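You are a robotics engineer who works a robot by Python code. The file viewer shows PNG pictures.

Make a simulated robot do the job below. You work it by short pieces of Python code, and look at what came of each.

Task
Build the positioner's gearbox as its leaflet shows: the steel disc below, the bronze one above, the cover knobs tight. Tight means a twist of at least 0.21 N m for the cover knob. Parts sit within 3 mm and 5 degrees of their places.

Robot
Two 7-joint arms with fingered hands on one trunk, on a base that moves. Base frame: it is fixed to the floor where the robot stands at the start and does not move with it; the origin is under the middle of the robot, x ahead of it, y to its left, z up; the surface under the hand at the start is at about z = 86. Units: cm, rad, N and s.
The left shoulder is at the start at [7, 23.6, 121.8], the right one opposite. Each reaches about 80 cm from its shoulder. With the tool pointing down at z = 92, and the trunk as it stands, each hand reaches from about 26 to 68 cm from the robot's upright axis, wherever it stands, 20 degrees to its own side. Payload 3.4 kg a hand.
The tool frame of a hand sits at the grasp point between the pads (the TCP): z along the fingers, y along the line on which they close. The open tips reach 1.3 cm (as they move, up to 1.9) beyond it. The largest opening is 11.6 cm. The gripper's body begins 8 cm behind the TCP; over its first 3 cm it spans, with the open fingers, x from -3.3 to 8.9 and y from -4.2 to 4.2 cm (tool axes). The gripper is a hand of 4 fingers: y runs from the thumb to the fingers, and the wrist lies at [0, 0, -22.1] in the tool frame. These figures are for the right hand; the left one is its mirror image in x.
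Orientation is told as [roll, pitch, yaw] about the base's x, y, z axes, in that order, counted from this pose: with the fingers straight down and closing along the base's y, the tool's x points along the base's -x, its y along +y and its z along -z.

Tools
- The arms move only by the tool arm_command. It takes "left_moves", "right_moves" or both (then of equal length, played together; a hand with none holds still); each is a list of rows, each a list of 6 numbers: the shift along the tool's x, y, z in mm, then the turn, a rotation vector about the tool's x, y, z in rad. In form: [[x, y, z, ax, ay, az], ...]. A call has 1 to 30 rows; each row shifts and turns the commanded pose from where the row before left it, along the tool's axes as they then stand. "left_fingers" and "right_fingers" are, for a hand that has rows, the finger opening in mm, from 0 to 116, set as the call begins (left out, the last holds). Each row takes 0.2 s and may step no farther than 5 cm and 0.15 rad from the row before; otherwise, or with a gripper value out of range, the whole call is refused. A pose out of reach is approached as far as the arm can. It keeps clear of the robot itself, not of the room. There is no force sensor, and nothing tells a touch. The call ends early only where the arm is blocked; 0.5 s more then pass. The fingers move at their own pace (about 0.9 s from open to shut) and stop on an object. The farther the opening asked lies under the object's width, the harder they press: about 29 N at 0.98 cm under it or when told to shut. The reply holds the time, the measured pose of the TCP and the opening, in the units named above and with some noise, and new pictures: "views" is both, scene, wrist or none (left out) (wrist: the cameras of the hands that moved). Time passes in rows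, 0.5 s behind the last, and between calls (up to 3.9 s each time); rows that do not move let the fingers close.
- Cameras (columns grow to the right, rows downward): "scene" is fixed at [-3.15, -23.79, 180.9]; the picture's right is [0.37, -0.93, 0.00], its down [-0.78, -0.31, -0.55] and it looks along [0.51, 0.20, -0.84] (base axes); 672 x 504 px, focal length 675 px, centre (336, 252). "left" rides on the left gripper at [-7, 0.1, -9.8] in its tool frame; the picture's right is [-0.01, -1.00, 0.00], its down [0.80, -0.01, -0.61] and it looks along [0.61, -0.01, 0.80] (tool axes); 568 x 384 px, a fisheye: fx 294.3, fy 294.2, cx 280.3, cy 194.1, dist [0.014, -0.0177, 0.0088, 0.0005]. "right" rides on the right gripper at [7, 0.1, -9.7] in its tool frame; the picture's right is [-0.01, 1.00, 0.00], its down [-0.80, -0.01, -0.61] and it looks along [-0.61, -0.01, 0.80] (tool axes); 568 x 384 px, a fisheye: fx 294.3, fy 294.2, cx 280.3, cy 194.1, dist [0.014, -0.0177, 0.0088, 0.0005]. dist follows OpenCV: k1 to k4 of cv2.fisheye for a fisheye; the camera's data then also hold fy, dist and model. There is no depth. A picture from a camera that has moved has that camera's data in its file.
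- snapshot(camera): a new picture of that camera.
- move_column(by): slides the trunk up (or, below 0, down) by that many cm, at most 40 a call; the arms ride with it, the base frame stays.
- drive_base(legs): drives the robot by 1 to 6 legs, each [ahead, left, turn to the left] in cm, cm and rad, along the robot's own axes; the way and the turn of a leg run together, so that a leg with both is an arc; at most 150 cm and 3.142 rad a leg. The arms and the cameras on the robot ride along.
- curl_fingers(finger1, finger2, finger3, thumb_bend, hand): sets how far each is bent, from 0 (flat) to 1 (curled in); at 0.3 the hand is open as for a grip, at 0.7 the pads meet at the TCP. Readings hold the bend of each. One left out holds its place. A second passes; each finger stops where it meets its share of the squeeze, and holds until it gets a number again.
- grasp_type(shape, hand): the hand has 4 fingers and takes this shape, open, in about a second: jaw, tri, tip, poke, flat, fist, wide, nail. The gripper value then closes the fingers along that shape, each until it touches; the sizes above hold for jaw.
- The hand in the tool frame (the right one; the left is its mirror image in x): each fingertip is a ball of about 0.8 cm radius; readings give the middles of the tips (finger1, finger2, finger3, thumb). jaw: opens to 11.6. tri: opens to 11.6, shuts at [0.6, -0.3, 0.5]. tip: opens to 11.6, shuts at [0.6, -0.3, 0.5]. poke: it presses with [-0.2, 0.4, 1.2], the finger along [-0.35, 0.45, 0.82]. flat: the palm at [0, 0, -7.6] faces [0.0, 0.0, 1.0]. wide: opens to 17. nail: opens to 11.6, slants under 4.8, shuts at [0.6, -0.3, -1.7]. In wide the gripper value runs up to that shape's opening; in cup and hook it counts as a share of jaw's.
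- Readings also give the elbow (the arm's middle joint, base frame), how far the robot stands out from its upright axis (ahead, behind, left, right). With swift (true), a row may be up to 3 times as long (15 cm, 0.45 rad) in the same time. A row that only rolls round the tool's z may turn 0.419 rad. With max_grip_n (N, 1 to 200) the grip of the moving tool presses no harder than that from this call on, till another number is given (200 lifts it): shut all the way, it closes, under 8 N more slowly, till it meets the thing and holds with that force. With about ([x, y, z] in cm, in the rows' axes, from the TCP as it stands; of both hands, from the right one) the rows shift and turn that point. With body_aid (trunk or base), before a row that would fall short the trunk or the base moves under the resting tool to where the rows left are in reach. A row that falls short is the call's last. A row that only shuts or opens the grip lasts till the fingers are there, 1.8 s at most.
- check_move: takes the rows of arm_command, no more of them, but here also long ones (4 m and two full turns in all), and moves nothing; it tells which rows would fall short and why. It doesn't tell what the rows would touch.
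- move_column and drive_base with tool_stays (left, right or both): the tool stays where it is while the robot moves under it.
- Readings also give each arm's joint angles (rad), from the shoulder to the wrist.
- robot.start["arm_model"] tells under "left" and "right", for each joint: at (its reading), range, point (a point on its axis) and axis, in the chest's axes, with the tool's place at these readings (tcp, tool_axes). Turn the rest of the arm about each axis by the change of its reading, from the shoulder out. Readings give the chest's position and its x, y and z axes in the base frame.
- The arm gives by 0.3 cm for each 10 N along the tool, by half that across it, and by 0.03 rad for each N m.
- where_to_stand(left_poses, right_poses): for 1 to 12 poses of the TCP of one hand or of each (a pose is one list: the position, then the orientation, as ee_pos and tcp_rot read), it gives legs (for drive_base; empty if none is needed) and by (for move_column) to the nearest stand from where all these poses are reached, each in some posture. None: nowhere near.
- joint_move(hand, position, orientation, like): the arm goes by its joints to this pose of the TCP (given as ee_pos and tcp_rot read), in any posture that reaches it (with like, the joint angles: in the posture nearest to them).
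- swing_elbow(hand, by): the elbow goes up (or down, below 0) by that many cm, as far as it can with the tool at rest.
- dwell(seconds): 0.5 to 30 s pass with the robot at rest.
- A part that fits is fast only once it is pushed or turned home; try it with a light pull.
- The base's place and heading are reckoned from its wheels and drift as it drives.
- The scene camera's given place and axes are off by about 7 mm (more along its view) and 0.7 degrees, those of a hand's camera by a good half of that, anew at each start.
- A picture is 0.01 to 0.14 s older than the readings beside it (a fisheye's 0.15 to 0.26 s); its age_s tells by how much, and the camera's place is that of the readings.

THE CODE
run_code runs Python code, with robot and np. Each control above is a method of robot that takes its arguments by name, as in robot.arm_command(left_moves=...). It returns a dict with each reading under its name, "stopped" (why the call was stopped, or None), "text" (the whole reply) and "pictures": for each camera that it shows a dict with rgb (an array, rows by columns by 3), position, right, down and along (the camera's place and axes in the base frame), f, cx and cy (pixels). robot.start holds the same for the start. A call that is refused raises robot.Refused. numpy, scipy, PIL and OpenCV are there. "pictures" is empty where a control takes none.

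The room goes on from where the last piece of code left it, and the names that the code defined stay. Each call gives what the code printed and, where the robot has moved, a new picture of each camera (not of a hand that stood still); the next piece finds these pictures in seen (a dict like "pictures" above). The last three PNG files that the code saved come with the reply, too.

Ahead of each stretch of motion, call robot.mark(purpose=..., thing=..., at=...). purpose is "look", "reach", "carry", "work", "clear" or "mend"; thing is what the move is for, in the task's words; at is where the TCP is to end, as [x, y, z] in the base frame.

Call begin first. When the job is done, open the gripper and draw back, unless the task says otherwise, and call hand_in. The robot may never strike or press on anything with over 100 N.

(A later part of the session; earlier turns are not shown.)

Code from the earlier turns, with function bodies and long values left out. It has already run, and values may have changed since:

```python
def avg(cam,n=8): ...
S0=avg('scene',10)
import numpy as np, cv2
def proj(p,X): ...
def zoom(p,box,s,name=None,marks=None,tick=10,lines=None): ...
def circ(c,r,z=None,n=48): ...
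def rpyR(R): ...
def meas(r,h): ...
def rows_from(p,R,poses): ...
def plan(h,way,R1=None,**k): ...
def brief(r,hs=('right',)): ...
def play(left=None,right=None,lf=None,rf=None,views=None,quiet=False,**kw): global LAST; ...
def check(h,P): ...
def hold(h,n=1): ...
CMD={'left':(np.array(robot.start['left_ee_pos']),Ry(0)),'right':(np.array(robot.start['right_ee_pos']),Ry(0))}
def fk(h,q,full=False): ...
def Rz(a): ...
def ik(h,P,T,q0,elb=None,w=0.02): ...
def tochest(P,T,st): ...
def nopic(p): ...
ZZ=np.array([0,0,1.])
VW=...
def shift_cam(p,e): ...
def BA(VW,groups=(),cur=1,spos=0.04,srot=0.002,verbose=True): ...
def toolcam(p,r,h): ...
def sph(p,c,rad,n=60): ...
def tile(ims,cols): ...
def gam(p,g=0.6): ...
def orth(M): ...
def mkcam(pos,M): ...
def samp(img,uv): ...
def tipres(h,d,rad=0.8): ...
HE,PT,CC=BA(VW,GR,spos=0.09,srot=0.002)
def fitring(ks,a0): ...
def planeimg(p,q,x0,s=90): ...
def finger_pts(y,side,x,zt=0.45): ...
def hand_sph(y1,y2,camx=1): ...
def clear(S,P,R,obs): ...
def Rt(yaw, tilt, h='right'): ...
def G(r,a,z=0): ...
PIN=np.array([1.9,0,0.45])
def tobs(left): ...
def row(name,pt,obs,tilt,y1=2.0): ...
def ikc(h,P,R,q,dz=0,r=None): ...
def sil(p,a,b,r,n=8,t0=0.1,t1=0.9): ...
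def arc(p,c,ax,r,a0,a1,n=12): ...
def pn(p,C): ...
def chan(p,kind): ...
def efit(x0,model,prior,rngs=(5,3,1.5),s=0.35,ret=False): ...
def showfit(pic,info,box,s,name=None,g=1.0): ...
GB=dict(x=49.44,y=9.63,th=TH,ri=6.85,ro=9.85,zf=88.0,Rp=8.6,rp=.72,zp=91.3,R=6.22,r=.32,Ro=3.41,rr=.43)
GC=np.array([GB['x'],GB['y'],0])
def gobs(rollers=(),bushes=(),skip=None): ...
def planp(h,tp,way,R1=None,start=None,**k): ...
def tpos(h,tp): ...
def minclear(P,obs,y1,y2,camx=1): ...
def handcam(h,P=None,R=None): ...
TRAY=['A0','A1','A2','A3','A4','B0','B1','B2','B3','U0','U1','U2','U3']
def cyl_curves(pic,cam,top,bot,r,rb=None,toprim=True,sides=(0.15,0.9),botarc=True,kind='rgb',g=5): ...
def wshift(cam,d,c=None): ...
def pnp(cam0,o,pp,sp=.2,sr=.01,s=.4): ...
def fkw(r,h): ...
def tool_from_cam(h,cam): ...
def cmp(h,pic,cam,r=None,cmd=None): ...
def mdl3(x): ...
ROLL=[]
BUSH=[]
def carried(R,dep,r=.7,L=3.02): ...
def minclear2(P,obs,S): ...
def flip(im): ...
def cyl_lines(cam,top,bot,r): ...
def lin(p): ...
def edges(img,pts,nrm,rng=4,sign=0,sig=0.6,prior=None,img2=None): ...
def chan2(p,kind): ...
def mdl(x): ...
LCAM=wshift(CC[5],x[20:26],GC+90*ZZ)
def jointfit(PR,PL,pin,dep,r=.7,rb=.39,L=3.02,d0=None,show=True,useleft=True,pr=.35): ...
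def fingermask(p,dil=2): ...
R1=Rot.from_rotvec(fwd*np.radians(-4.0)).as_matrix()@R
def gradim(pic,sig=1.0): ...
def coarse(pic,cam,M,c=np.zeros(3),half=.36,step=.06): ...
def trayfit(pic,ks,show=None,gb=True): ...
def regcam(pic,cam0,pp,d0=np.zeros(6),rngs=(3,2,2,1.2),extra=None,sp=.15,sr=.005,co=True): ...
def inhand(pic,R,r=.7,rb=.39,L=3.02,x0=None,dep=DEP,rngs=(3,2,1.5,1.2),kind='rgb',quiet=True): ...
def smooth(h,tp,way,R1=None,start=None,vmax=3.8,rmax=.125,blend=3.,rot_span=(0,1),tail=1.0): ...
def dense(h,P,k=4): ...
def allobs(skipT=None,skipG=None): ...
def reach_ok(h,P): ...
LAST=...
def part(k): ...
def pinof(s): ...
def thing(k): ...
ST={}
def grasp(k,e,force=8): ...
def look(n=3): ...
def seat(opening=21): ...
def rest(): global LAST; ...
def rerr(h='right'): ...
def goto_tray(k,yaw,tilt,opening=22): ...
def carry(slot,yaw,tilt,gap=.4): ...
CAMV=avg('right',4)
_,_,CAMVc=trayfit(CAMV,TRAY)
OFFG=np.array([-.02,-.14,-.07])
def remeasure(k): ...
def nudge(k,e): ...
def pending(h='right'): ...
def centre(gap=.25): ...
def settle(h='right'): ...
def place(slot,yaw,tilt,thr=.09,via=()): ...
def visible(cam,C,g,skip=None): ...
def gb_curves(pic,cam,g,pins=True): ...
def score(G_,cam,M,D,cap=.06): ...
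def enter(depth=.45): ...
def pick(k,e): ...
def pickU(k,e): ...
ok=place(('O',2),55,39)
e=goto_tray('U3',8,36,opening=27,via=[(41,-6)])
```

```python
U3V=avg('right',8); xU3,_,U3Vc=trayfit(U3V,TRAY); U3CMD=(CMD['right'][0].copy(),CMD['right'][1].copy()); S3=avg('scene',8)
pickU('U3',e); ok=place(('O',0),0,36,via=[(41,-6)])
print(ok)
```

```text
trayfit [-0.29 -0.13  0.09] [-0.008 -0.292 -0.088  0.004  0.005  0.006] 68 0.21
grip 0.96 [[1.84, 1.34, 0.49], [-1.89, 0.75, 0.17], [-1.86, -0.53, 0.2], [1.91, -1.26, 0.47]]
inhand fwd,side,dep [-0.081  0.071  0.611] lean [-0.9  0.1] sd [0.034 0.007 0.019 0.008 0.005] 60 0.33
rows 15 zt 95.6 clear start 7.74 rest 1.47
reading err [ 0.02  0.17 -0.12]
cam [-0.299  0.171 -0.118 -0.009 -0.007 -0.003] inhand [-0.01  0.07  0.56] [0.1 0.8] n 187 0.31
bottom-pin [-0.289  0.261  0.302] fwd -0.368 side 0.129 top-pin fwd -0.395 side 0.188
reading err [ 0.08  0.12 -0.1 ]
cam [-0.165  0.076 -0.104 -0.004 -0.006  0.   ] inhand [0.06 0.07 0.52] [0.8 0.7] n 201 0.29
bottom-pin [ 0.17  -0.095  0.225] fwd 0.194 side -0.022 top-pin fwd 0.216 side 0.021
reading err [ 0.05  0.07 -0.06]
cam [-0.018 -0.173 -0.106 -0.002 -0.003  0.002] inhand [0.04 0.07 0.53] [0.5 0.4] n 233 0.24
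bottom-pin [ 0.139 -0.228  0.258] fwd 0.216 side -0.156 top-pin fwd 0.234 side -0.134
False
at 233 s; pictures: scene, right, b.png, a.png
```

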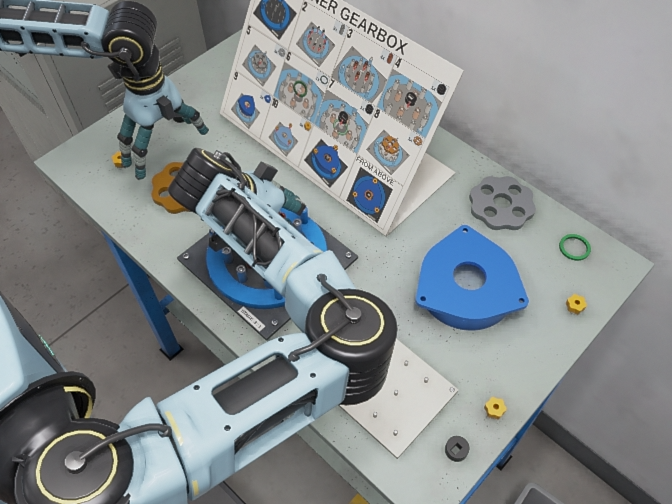

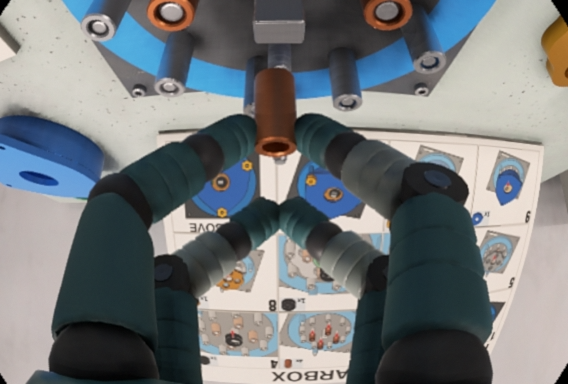

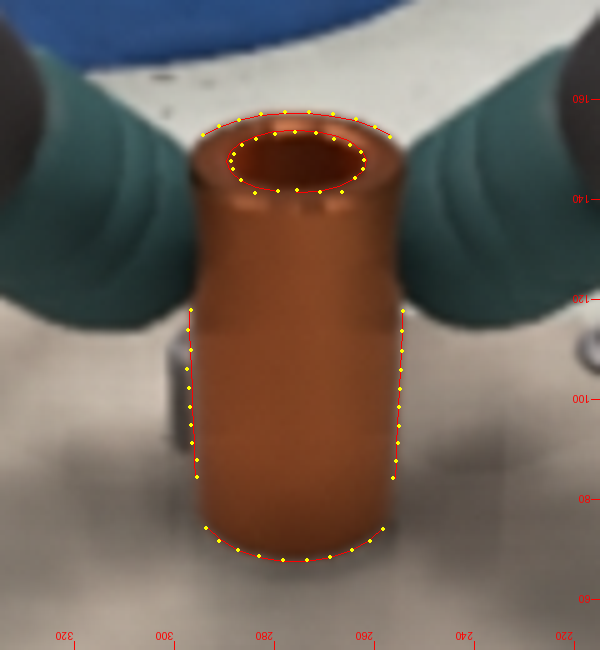

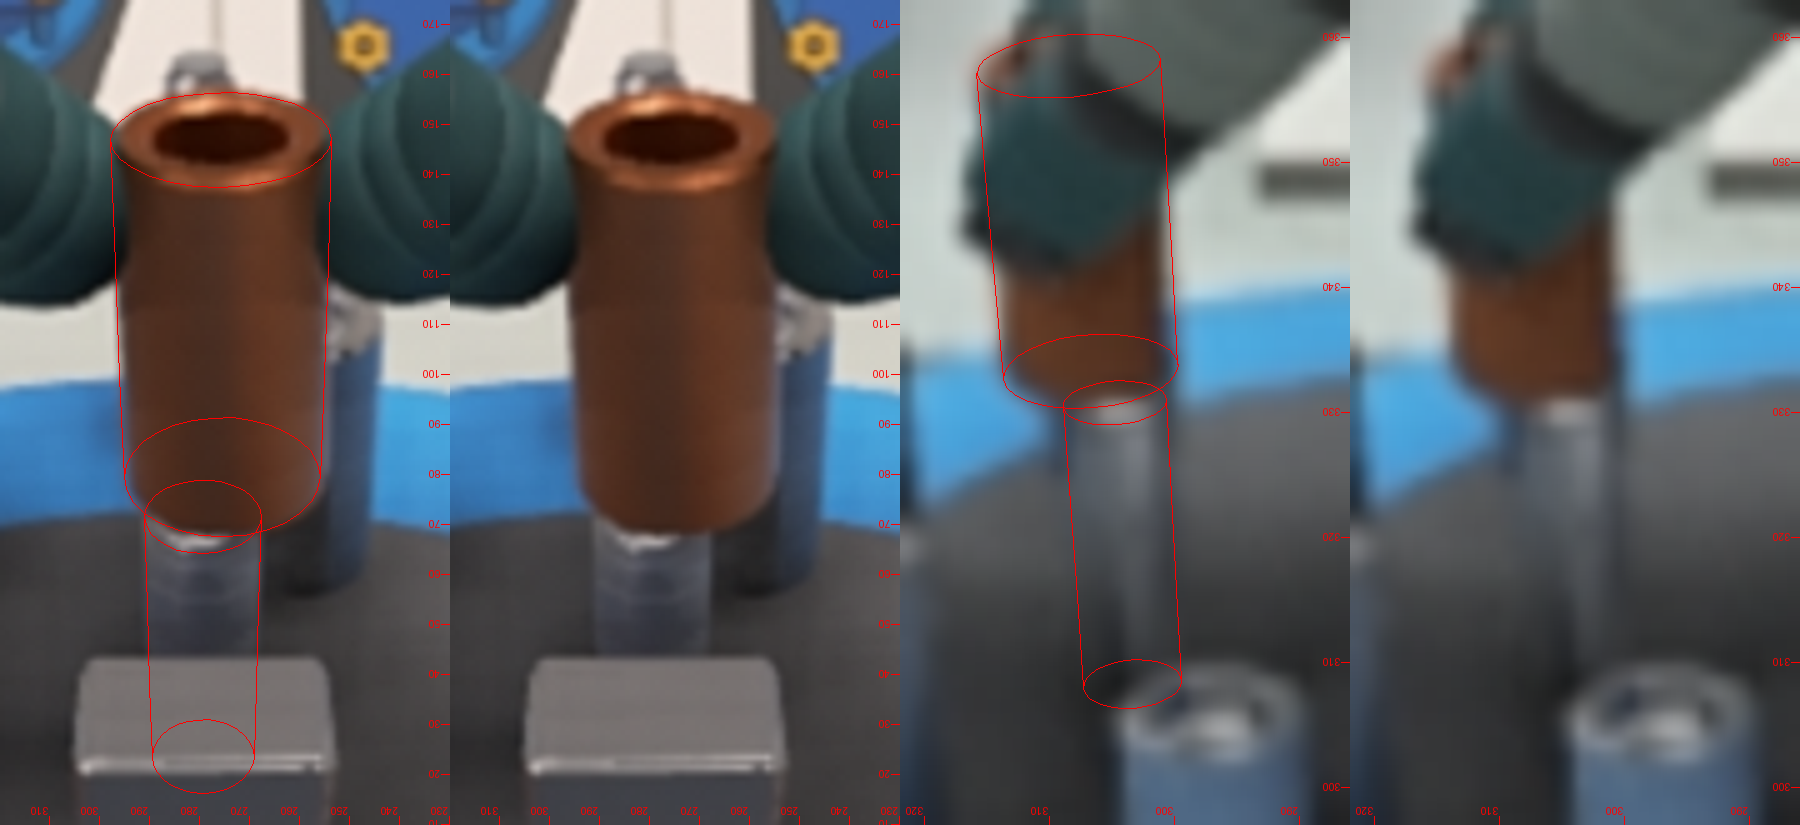

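```python
e=centre()
ok=np.hypot(*e[:2])<=.09 and not pending().any() and enter()
print(ok)
```

```text
reading err [ 0.1  -0.02 -0.07]
cam [-0.295 -0.069 -0.011 -0.008 -0.01  -0.01 ] inhand [-0.19  0.01  0.63] [-3.4 -2.4] n 168 0.23
bottom-pin [-0.304  0.17   0.445] fwd -0.346 side 0.039 top-pin fwd -0.563 side -0.073
False
at 234 s; pictures: scene, a.png
```

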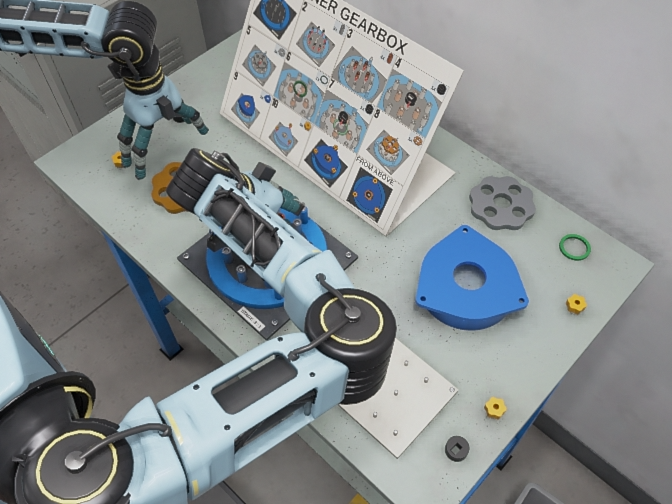

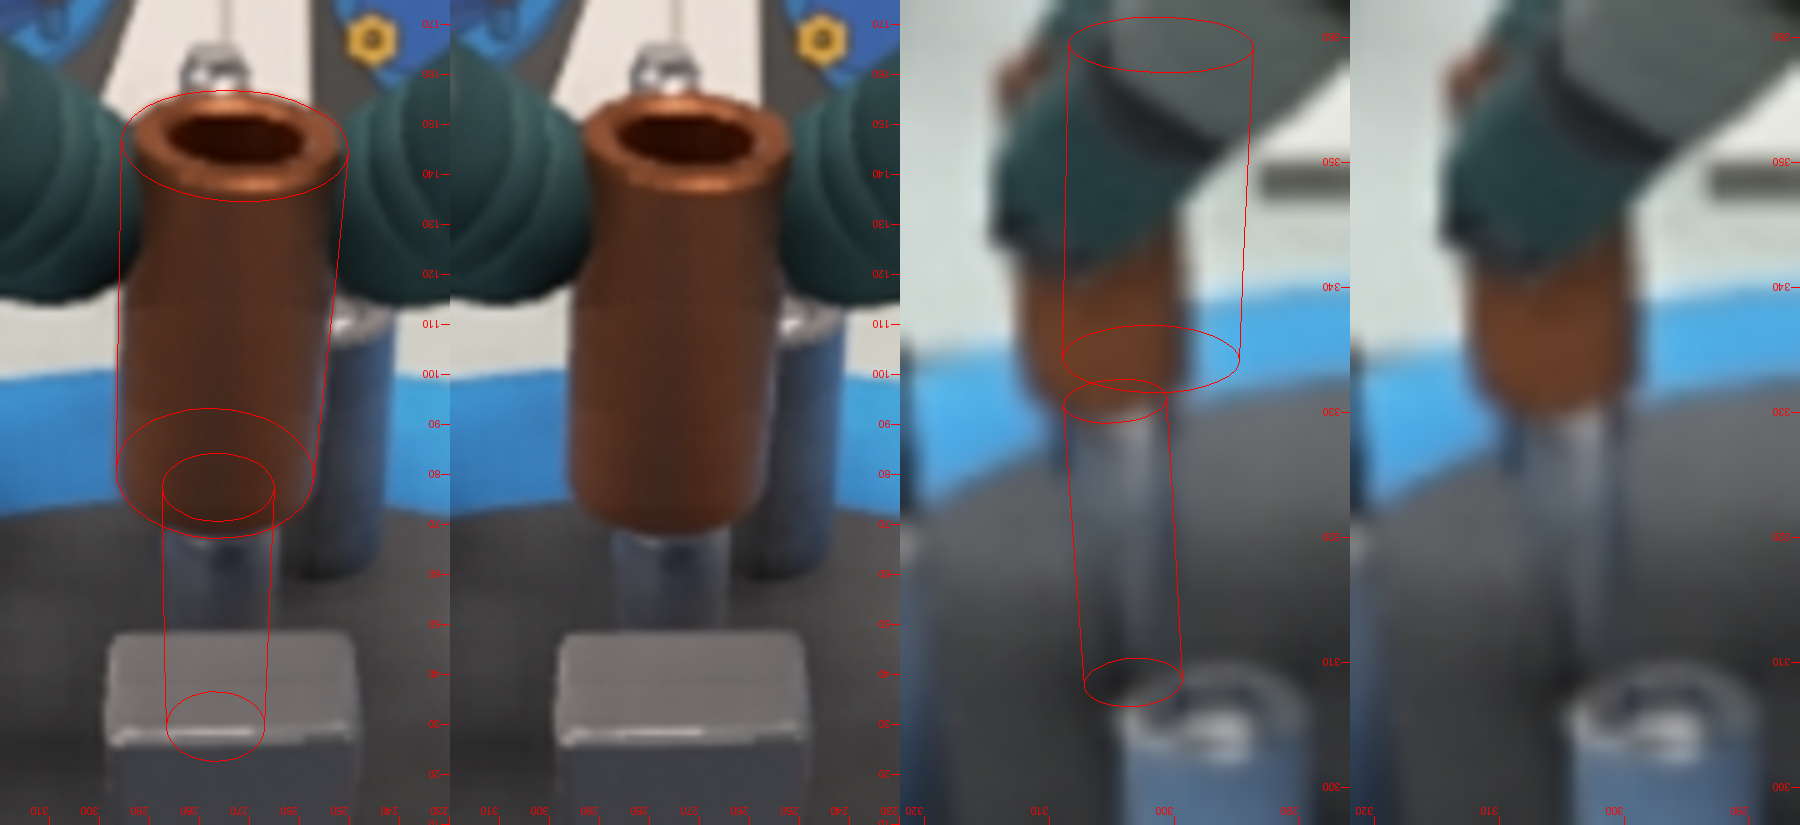

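```python
PR=avg('right',6); PL=avg('left',6)
pin=ST['pin']; print(ST.keys(), pin)
cam0=handcam('right'); pp=tpos('right',PIN); R=CMD['right'][1]
d0=np.array([-0.018,-0.173,-0.106,-0.002,-0.003,0.002])
xr,ir,camr=regcam(PR,cam0,pp,d0,co=False,rngs=(2,1.5,1.2)); print(xr.round(3),ir['n'],ir['med'])
xl,il,caml=regcam(PL,LCAM,GC+90*ZZ,rngs=(2,1.5,1.5,1.2),sp=.04,sr=.0015); print(xl.round(3),il['n'],il['med'])
r=.78;rb=.49;L=3.02
up=R.T@ZZ; ey=np.array([0,1.,0]); ef=np.cross(ey,up); ef*=-np.sign(ef[0]); g=dict(GB,rollers=ROLL,bushes=BUSH)
def geo(x):
    cam=wshift(cam0,x[:6],pp); Pf,Rf=tool_from_cam('right',cam); y=x[6:]
    ax=up+y[3]*ef+y[4]*ey; ax/=np.linalg.norm(ax); top=PIN+y[0]*ef+y[1]*ey+ax*y[2]
    return cam,Pf+Rf@top,Pf+Rf@(top-ax*L)
def m(x):
    cam,top,bot=geo(x); M=gb_curves(PR,cam,g)+cyl_curves(PR,cam,top,bot,r,rb,sides=(.08,.6))
    M+=[(PR,cam,C,'rgb',0,6) for C in sil(cam,pin-3*ZZ,pin,.45,8,.6,.85)]
    M+=[(PL,caml,C,'rgb',0,10) for C in sil(caml,bot,top,r,8,.08,.4)]+[(PL,caml,arc(caml,bot,top-bot,r-.03,-50,50,6),'rgb',0,10)]
    return M
x,info=efit(np.r_[xr,.04,.0,.53,0,-.04],m,lambda x:np.r_[(x[:3]-d0[:3])/.12,x[3:6]/.005,x[6]/.08,x[7]/.1,(x[8]-.53)/.15,x[9:]/.04],rngs=(2,1.5,1.2))
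cam,top,bot=geo(x); f=R@ef; s=R@ey
print('cam',x[:6].round(3),'inhand',x[6:9].round(2),np.degrees(x[9:]).round(1),'n',info['n'],round(info['med'],2))
print('bottom-pin',(bot-pin).round(3),'fwd %.3f side %.3f'%((bot-pin)@f,(bot-pin)@s),'top-pin fwd %.3f side %.3f'%((top-pin)@f,(top-pin)@s))
c=proj(caml,pin).astype(int); pr=.45
ims=[zoom(PR,(230,10,320,175),5,lines=cyl_lines(cam,top,bot,r)+cyl_lines(cam,pin,pin-3*ZZ,pr)),zoom(PR,(230,10,320,175),5),
     zoom(PL,(c[0]-18,c[1]-33,c[0]+18,c[1]+33),12.5,lines=cyl_lines(caml,top,bot,r)+cyl_lines(caml,pin,pin-3*ZZ,pr)),zoom(PL,(c[0]-18,c[1]-33,c[0]+18,c[1]+33),12.5)]
tile([flip(i) for i in ims],4).save('a.png')
```

```text
dict_keys(['k', 'dep', 'slot', 'pin', 'x', 'top', 'bot', 'PR', 'PL', 'side']) [52.58099973  8.29799406 91.1       ]
[-0.317 -0.112 -0.016 -0.004 -0.013 -0.001] 100 0.24336915638571374
[ 0.033  0.043 -0.046  0.    -0.002  0.002] 303 0.2204255353456998
cam [-0.295 -0.083 -0.015 -0.007 -0.01  -0.009] inhand [-0.19  0.01  0.62] [-3.2 -2.4] n 173 0.24
bottom-pin [-0.303  0.158  0.437] fwd -0.341 side 0.028 top-pin fwd -0.546 side -0.088
at 234 s; pictures: a.png
```

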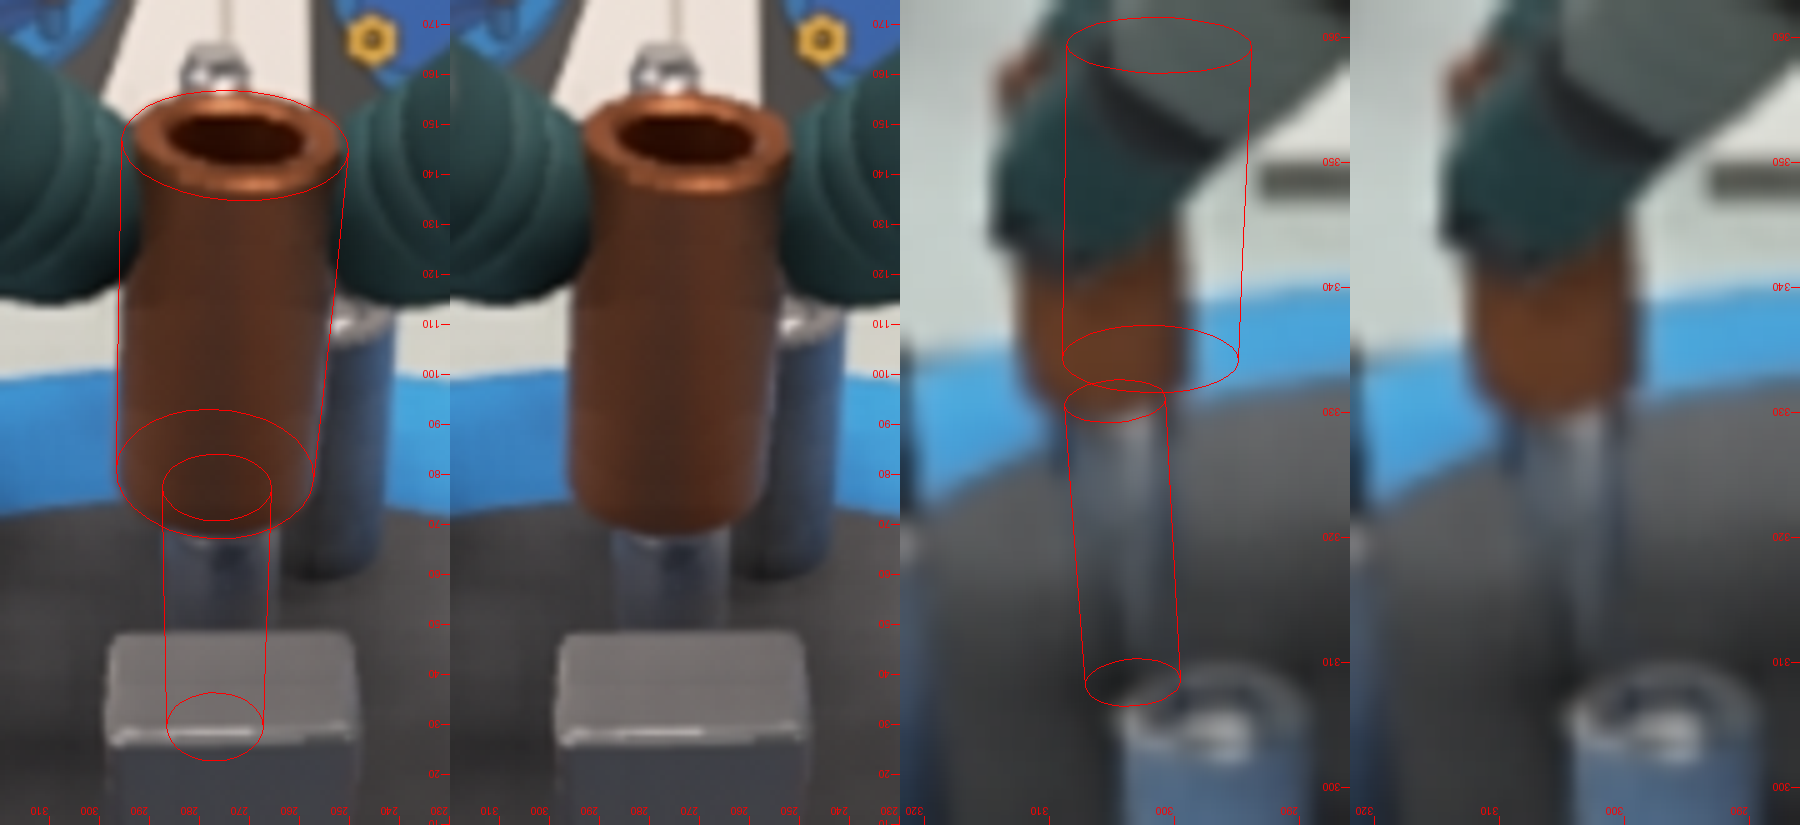

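```python
def gb_lines(cam):
    L=[]
    for i in range(9): L+=cyl_lines(cam,G(6.22,40*i-10,91.15),G(6.22,40*i-10,88.1),.7)
    for i in BUSH: L+=cyl_lines(cam,G(3.41,90*i,91.15),G(3.41,90*i,88.1),.78)
    return L
import numpy as np
def ov(cam):
    Ls=[l for l in gb_lines(cam)]
    return zoom(PR,(60,0,500,130),4,lines=Ls)
ims=[flip(ov(camr)),flip(ov(wshift(cam0,d0,pp))),flip(ov(wshift(cam0,np.r_[OFFG,0,0,0],pp)))]
tile(ims,1).save('a.png')
print(GB)
print(rerr(), CMD['right'][0], LAST.keys())
```

```text
{'x': np.float64(49.43690365182655), 'y': np.float64(9.616767189865563), 'th': np.float64(-0.3971555120359158), 'ri': np.float64(7.043020852617345), 'ro': np.float64(9.765769394521698), 'zf': np.float64(88.09457161659381), 'Rp': np.float64(8.618889855563495), 'rp': np.float64(0.6882313221366042), 'zp': 91.3, 'R': np.float64(6.218772603105013), 'r': np.float64(0.36039516259354504), 'Ro': np.float64(3.409472501748457), 'rr': np.float64(0.4612297523399097), 'pf': np.float64(10.457615438678319), 'pn': np.float64(-10.41882607036797), 'pl': np.float64(10.818425794257346), 'pr': np.float64(-10.847827221896459), 'zpl': 86.69}
[ 0.10167512 -0.01507589 -0.07460384] [53.72832488  7.94507589 95.42460384] dict_keys(['stopped', 'text', 'clock', 'left_ee_pos', 'left_tcp_rot', 'left_grip_width', 'left_shape', 'left_bend', 'left_fingertips', 'left_joint angles', 'left_elbow', 'right_ee_pos', 'right_tcp_rot', 'right_grip_width', 'right_shape', 'right_bend', 'right_fingertips', 'right_joint angles', 'right_elbow', 'trunk travel left (down, up)', 'robot x, y, heading', 'stands out', 'chest position', 'chest axes', 'pictures'])
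at 234 s; pictures: a.png
```

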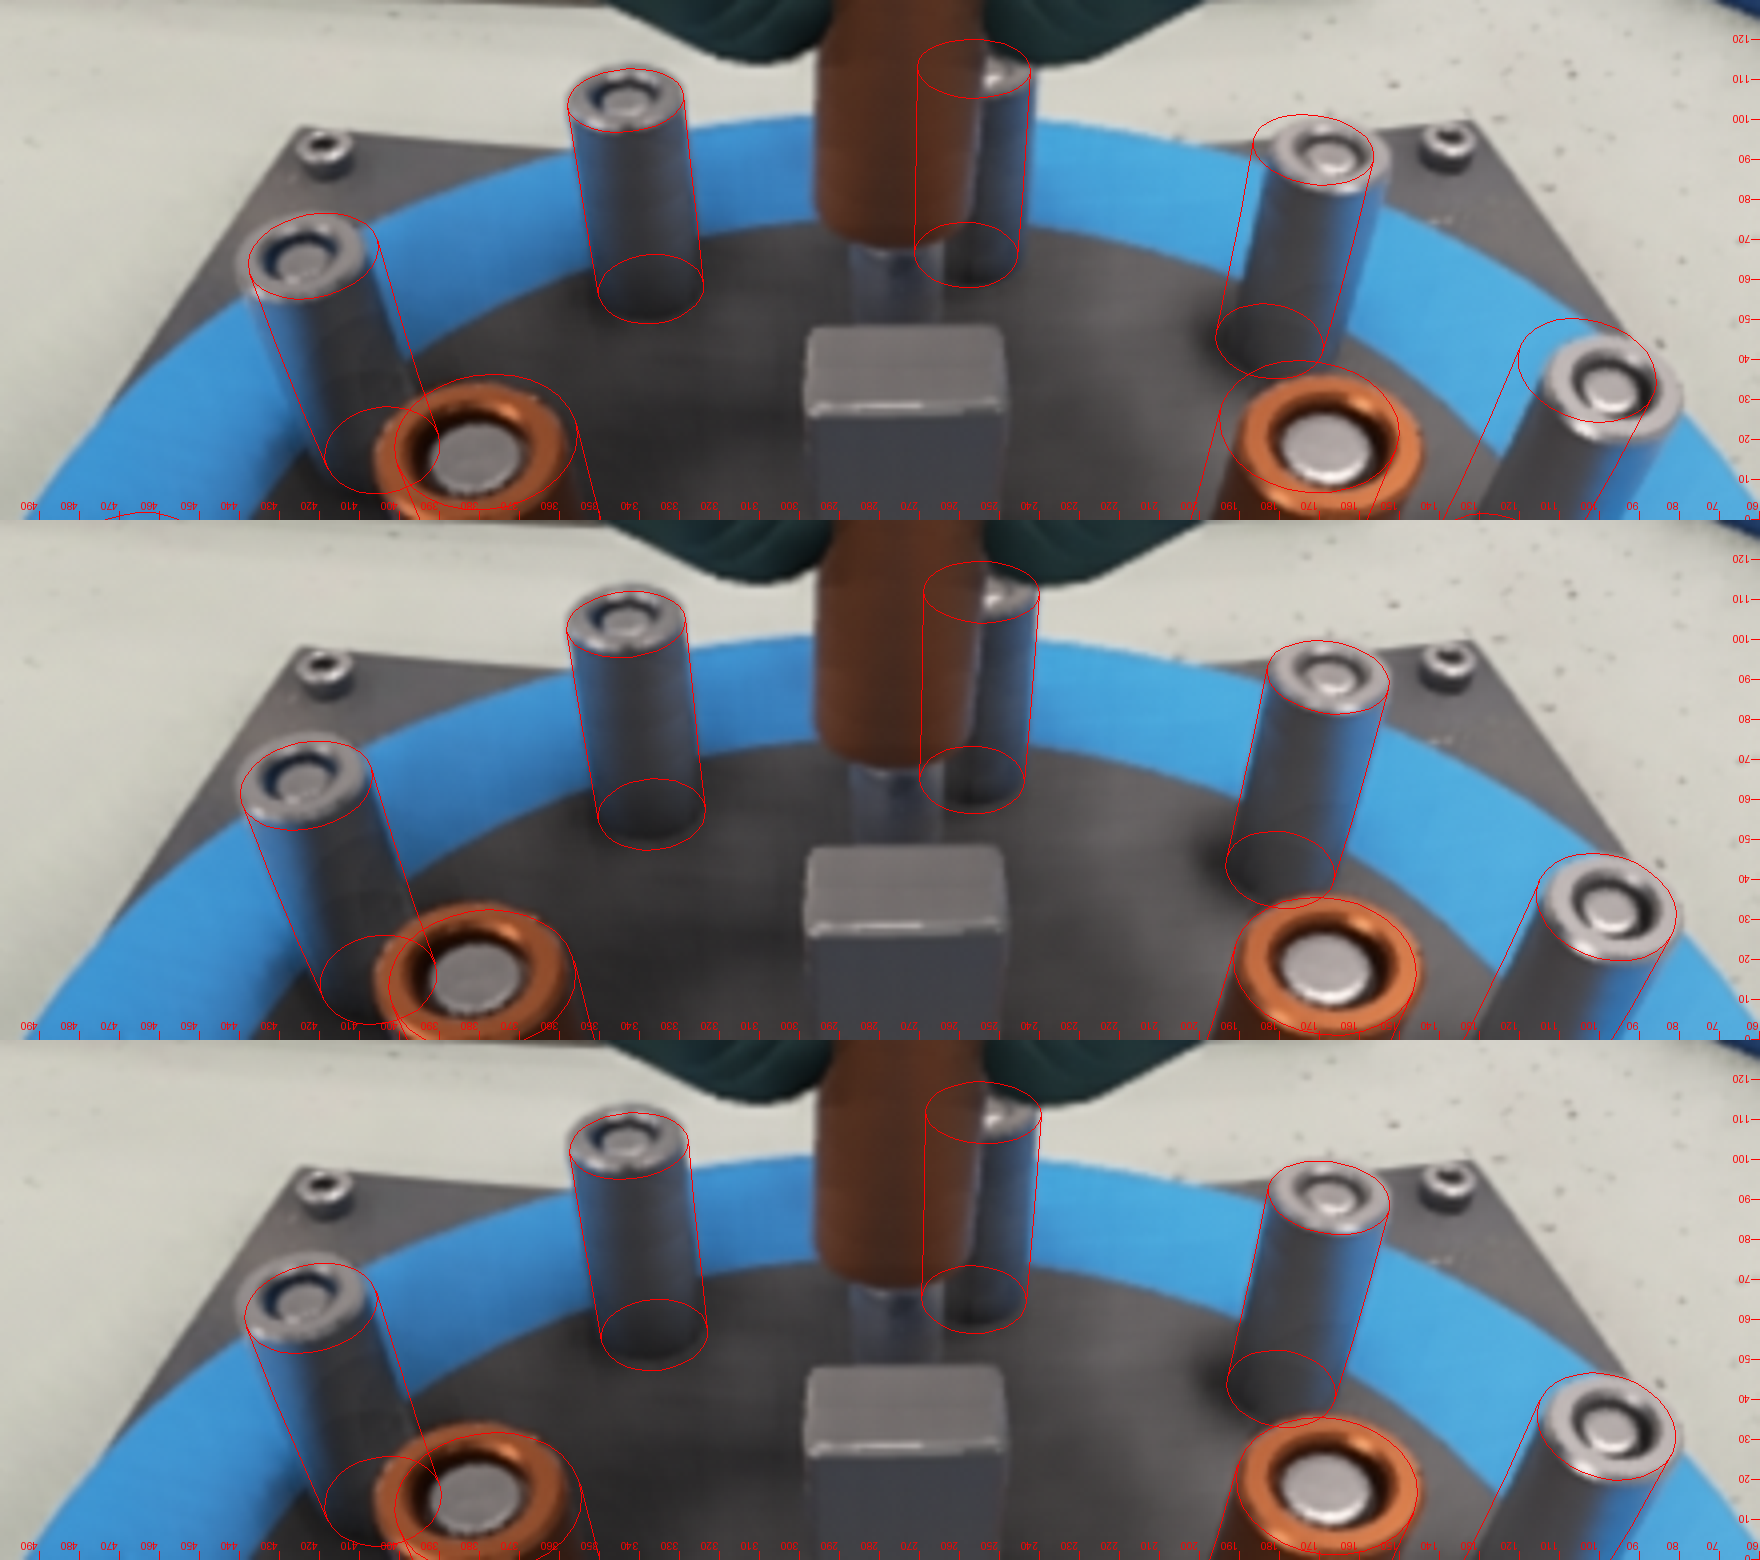

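```python
def tops(pic,cam,ids_r,ids_b):
    M=[]
    for i in ids_r:
        t=G(6.22,40*i-10,91.15); M+=[(pic,cam,C,'rgb',0,8) for C in sil(cam,t-3*ZZ,t,.7,8,.3,.9)]+[(pic,cam,arc(cam,t-.04*ZZ,ZZ,.68,110,250,8),'rgb',0,8)]
    for i in ids_b:
        t=G(3.41,90*i,91.15); M+=[(pic,cam,arc(cam,t-.04*ZZ,ZZ,.76,90,270,10),'rgb',0,8)]
    return M
def m(x):
    cam,top,bot=geo(x); M=tops(PR,cam,[1,2,8,7],[1,3])+cyl_curves(PR,cam,top,bot,r,rb,sides=(.08,.6))
    M+=[(PR,cam,circ(GC+88.095*ZZ,rr,n=120)[list(range(-22,6))],'rgb',0,10) for rr in (GB['ri'],)]
    M+=[(PR,cam,C,'rgb',0,6) for C in sil(cam,pin-3*ZZ,pin,.45,8,.6,.85)]
    M+=[(PL,caml,C,'rgb',0,10) for C in sil(caml,bot,top,r,8,.08,.4)]+[(PL,caml,arc(caml,bot,top-bot,r-.03,-50,50,6),'rgb',0,10)]
    return M
x,info=efit(np.r_[d0,.04,.0,.53,0,-.04],m,lambda x:np.r_[(x[:3]-d0[:3])/.08,(x[3:6]-d0[3:])/.003,x[6]/.08,x[7]/.1,(x[8]-.53)/.15,x[9:]/.04],rngs=(2.5,2,1.5,1.2))
cam,top,bot=geo(x)
print('cam',x[:6].round(3),'inhand',x[6:9].round(2),np.degrees(x[9:]).round(1),'n',info['n'],round(info['med'],2))
print('bottom-pin',(bot-pin).round(3),'fwd %.3f side %.3f'%((bot-pin)@f,(bot-pin)@s),'top-pin fwd %.3f side %.3f'%((top-pin)@f,(top-pin)@s))
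ims=[zoom(PR,(230,10,320,175),5,lines=cyl_lines(cam,top,bot,r)+cyl_lines(cam,pin,pin-3*ZZ,pr)),zoom(PR,(230,10,320,175),5),
     zoom(PL,(c[0]-18,c[1]-33,c[0]+18,c[1]+33),12.5,lines=cyl_lines(caml,top,bot,r)+cyl_lines(caml,pin,pin-3*ZZ,pr)),zoom(PL,(c[0]-18,c[1]-33,c[0]+18,c[1]+33),12.5)]
tile([flip(i) for i in ims],4).save('a.png'); flip(ov(cam)).save('b.png')
```

```text
cam [ 0.061 -0.176 -0.207 -0.003 -0.001 -0.001] inhand [-0.04 -0.    0.57] [-0.5 -2.8] n 201 0.3
bottom-pin [0.066 0.066 0.187] fwd 0.036 side 0.087 top-pin fwd 0.002 side -0.051
at 234 s; pictures: a.png, b.png
```

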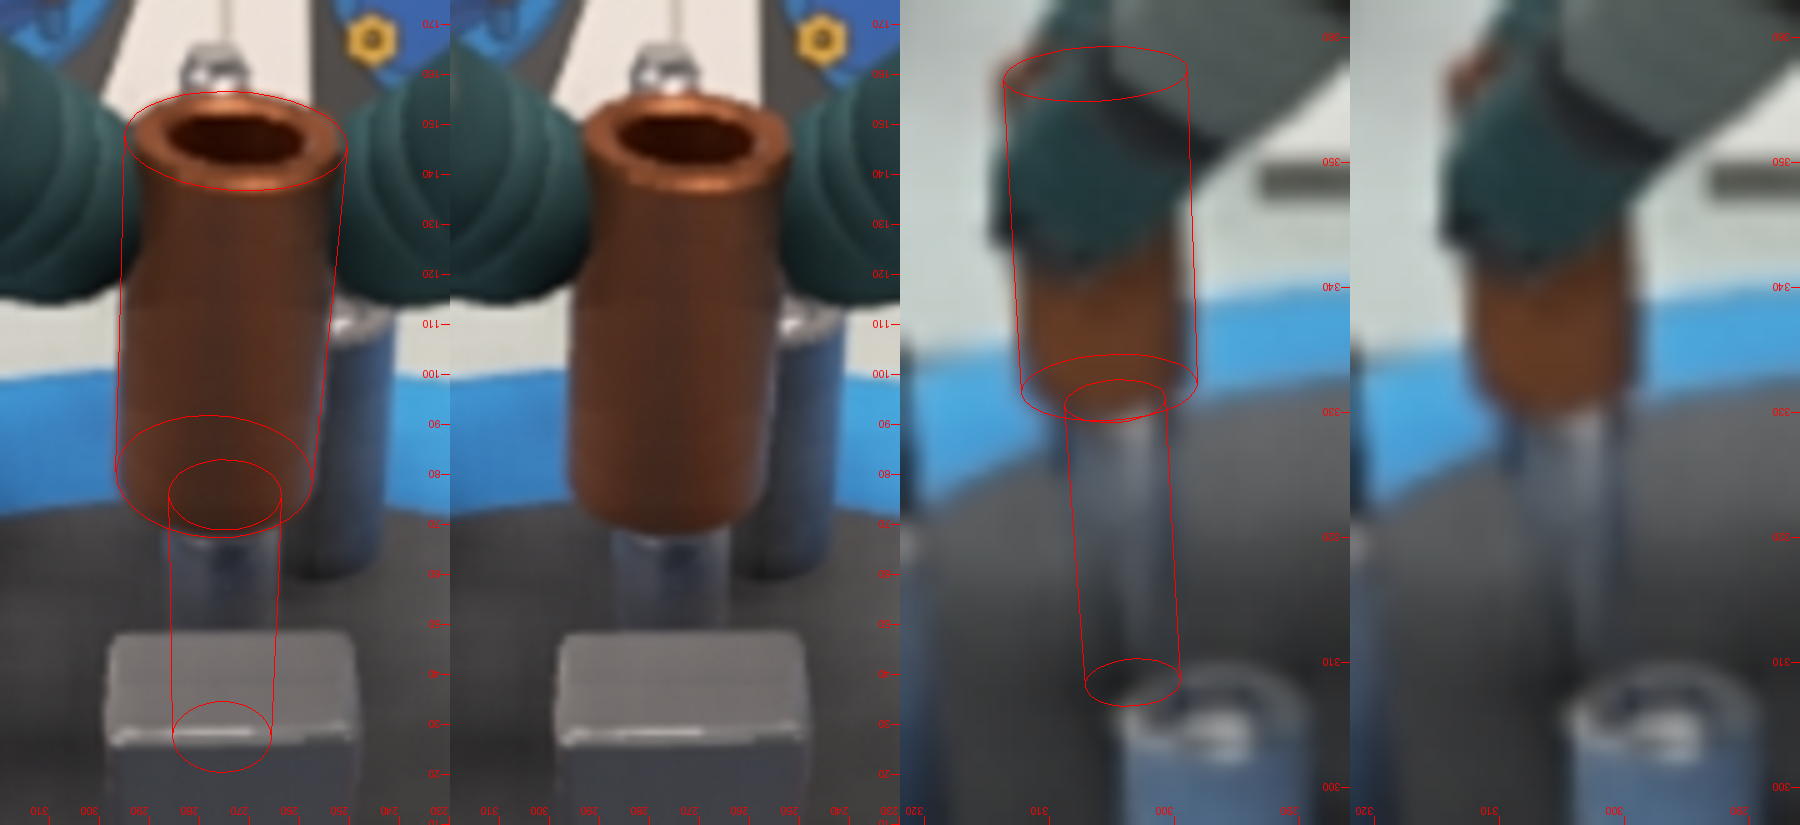

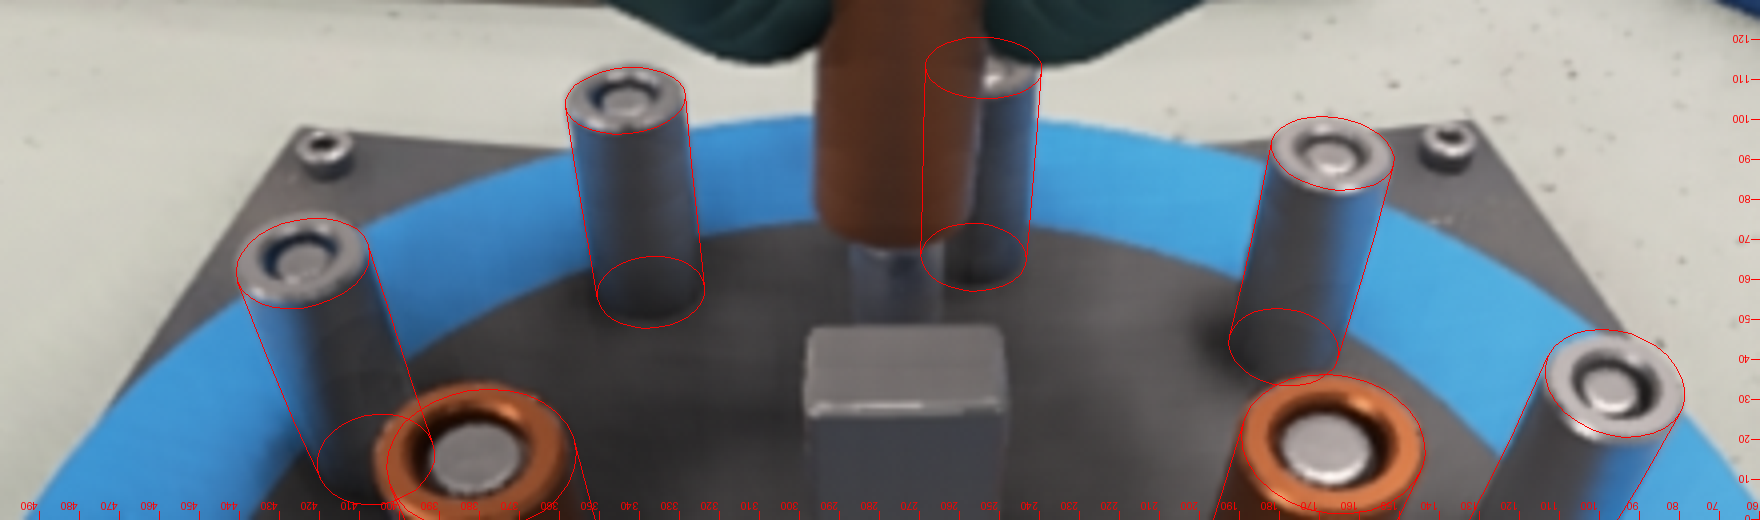

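```python
robot.mark(purpose='carry',thing='copper bush',at=[float(v) for v in CMD['right'][0]-2.6*ZZ])
p0=tpos('right',PIN); p1=p0-.04*f-.05*s; p1[2]=p0[2]
P=planp('right',PIN,[p1],n=1); P+=planp('right',PIN,[p1-(.19+.5)*ZZ],n=3,ease=False,start=P[-1])
play(right=P+[P[-1]]*2,quiet=True); rest()
PR=avg('right',4); PL=avg('left',4); cam0=handcam('right'); pp=tpos('right',PIN); d0=x[:6].copy()
x,info=efit(np.r_[d0,x[6:]],m,lambda x:np.r_[(x[:3]-d0[:3])/.08,(x[3:6]-d0[3:])/.003,x[6]/.08,x[7]/.1,(x[8]-.53)/.15,x[9:]/.04],rngs=(3,2.5,2,1.5,1.2))
cam,top,bot=geo(x)
print('cam',x[:6].round(3),'inhand',x[6:9].round(2),np.degrees(x[9:]).round(1),'n',info['n'],round(info['med'],2))
print('bottom-pin',(bot-pin).round(3),'fwd %.3f side %.3f'%((bot-pin)@f,(bot-pin)@s),'top-pin fwd %.3f side %.3f'%((top-pin)@f,(top-pin)@s))
ims=[zoom(PR,(230,10,320,175),5,lines=cyl_lines(cam,top,bot,r)+cyl_lines(cam,pin,pin-3*ZZ,pr)),zoom(PR,(230,10,320,175),5),
     zoom(PL,(c[0]-18,c[1]-33,c[0]+18,c[1]+33),12.5,lines=cyl_lines(caml,top,bot,r)+cyl_lines(caml,pin,pin-3*ZZ,pr)),zoom(PL,(c[0]-18,c[1]-33,c[0]+18,c[1]+33),12.5)]
tile([flip(i) for i in ims],4).save('a.png')
```

```text
cam [-0.023 -0.16  -0.26  -0.007 -0.008  0.007] inhand [-0.01  0.04  0.56] [-0.  -0.6] n 193 0.29
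bottom-pin [-0.073 -0.004 -0.563] fwd -0.066 side -0.031 top-pin fwd -0.097 side -0.053
at 236 s; pictures: scene, right, a.png
```

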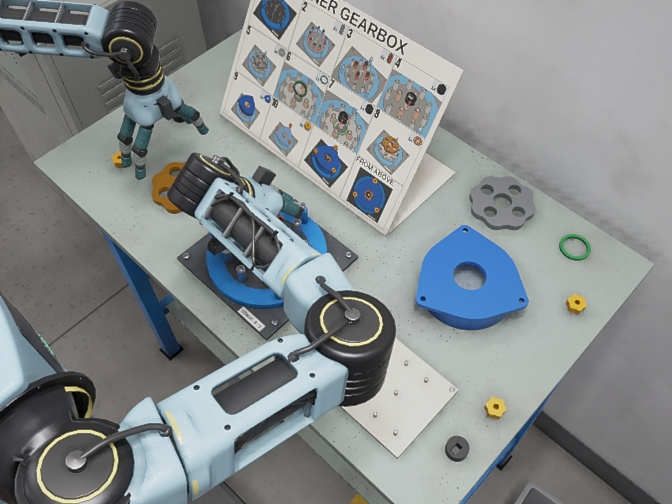

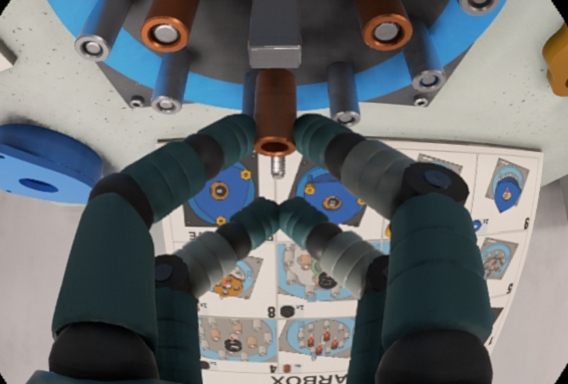

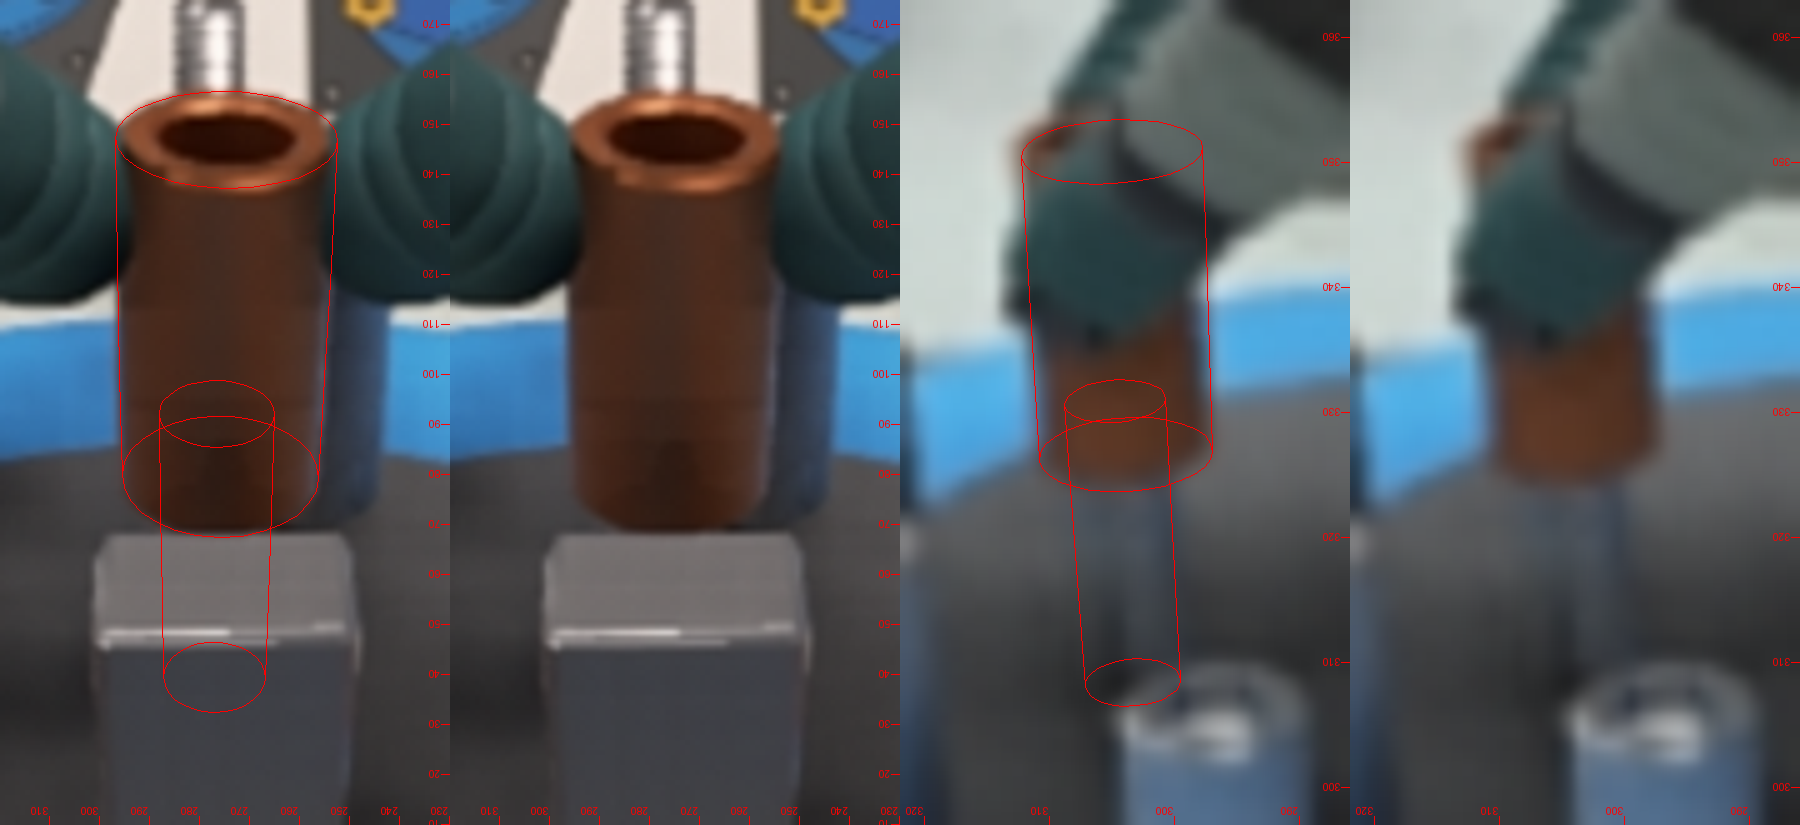

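```python
SHV2,SHV2c=PR,cam
ST.update(x=x,top=top,bot=bot,dep=x[8],PR=PR,PL=PL)
seat(opening=23); print(BUSH)
SHV3=avg('right',8); SHV3cmd=(CMD['right'][0].copy(),CMD['right'][1].copy())
```

```text
release 0.25 above the seat, clear 0.66
[3, 1, 2, 0]
at 238 s; pictures: scene, right, c.png
```

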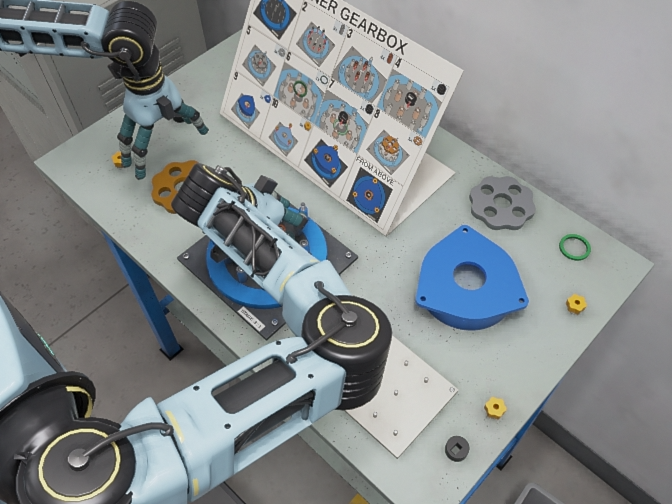

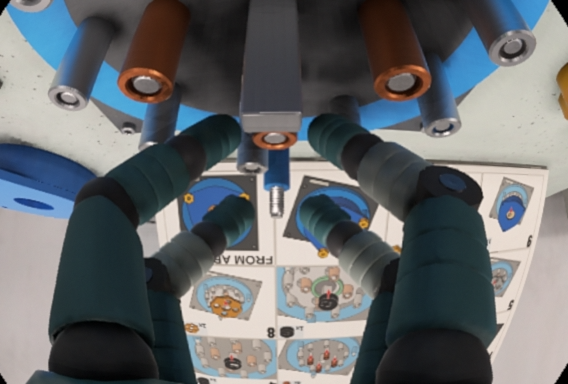

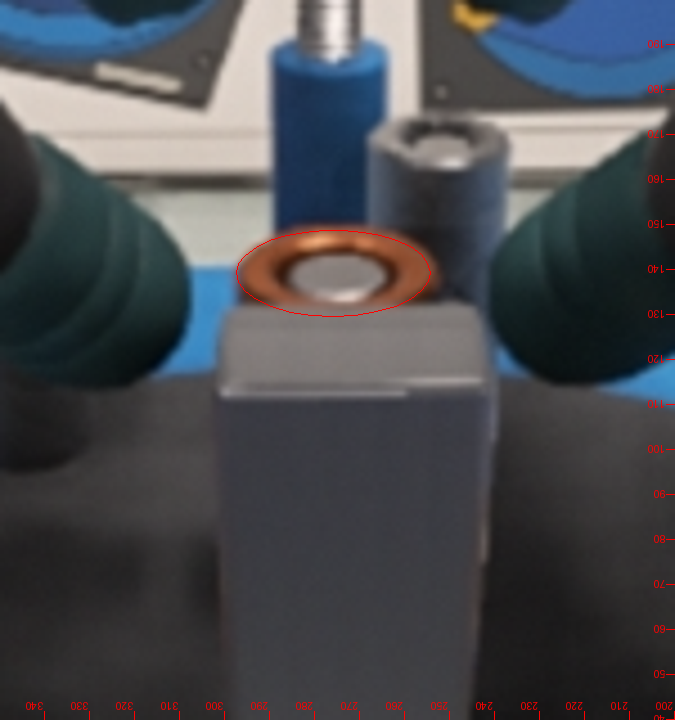

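```python
ims=[]
c1=np.array([30,-28.5,87.6])
for p,cm in ((U3V,U3Vc),(CAMV,CAMVc),(R1,CC[4]),(S0,CC[0]),(S3,CC[0])):
    q=dict(cm); q['rgb']=gam(p,.55)
    uv=proj(cm,c1); d=np.linalg.norm(c1-cm['position']); h=int(3.2*cm['f']/d)+2
    print(uv,d,cm['position'])
    box=(max(0,int(uv[0]-h)),max(0,int(uv[1]-h)),int(uv[0]+h),int(uv[1]+h))
    ims.append(zoom(q,box,600/(2*h)))
tile(ims,3).save('a.png')
```

```text
[26.07596862 43.67416855] 11.943141987278533 [ 27.71961698 -18.97148548  94.42978073]
[ 95.18763241 128.33796348] 16.11858370357814 [ 19.3087185  -18.47025793  94.30145615]
Traceback (most recent call last):
  File "code87", line 4, in <module>
    q=dict(cm); q['rgb']=gam(p,.55)
                         ~~~^^^^^^^
  File "code16", line 18, in gam
    def gam(p,g=0.6): return (255*(np.asarray(p['rgb'])/255.)**g).astype(np.uint8)
                                              ~^^^^^^^
IndexError: only integers, slices (`:`), ellipsis (`...`), numpy.newaxis (`None`) and integer or boolean arrays are valid indices
at 238 s; pictures: none, as the robot has not moved
```

```python
print(type(VW), len(VW), [type(v) for v in VW] if not isinstance(VW,dict) else VW.keys())
ims=[]
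for p,cm in ((U3V,U3Vc),(CAMV,CAMVc),(VW[4],CC[4]),(VW[0],CC[0]),(S3,CC[0])):
    q=dict(cm); q['rgb']=gam(p,.55)
    uv=proj(cm,c1); d=np.linalg.norm(c1-cm['position']); h=int(3.2*cm['f']/d)+2
    print(uv,d,cm['position'])
    box=(max(0,int(uv[0]-h)),max(0,int(uv[1]-h)),int(uv[0]+h),int(uv[1]+h))
    ims.append(zoom(q,box,600/(2*h)))
tile(ims,3).save('a.png')
```

```text
<class 'list'> 7 [<class 'dict'>, <class 'dict'>, <class 'dict'>, <class 'dict'>, <class 'dict'>, <class 'dict'>, <class 'dict'>]
[26.07596862 43.67416855] 11.943141987278533 [ 27.71961698 -18.97148548  94.42978073]
[ 95.18763241 128.33796348] 16.11858370357814 [ 19.3087185  -18.47025793  94.30145615]
Traceback (most recent call last):
  File "code88", line 4, in <module>
    q=dict(cm); q['rgb']=gam(p,.55)
                         ~~~^^^^^^^
  File "code16", line 18, in gam
    def gam(p,g=0.6): return (255*(np.asarray(p['rgb'])/255.)**g).astype(np.uint8)
                                              ~^^^^^^^
KeyError: 'rgb'
at 238 s; pictures: none, as the robot has not moved
```

```python
print([list(v.keys()) for v in VW])
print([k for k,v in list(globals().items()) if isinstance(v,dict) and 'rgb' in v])
print([('rgb' in c_) for c_ in CC])
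```

```text
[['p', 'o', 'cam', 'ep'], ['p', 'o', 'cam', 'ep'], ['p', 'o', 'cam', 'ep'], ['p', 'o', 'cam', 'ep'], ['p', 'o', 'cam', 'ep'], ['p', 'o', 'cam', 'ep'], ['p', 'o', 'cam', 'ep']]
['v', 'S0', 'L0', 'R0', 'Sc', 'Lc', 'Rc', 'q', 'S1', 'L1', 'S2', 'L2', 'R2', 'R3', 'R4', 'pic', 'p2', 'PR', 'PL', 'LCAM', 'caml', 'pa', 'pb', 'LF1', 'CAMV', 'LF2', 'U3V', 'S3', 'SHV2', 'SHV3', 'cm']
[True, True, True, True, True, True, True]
at 238 s; pictures: none, as the robot has not moved
```

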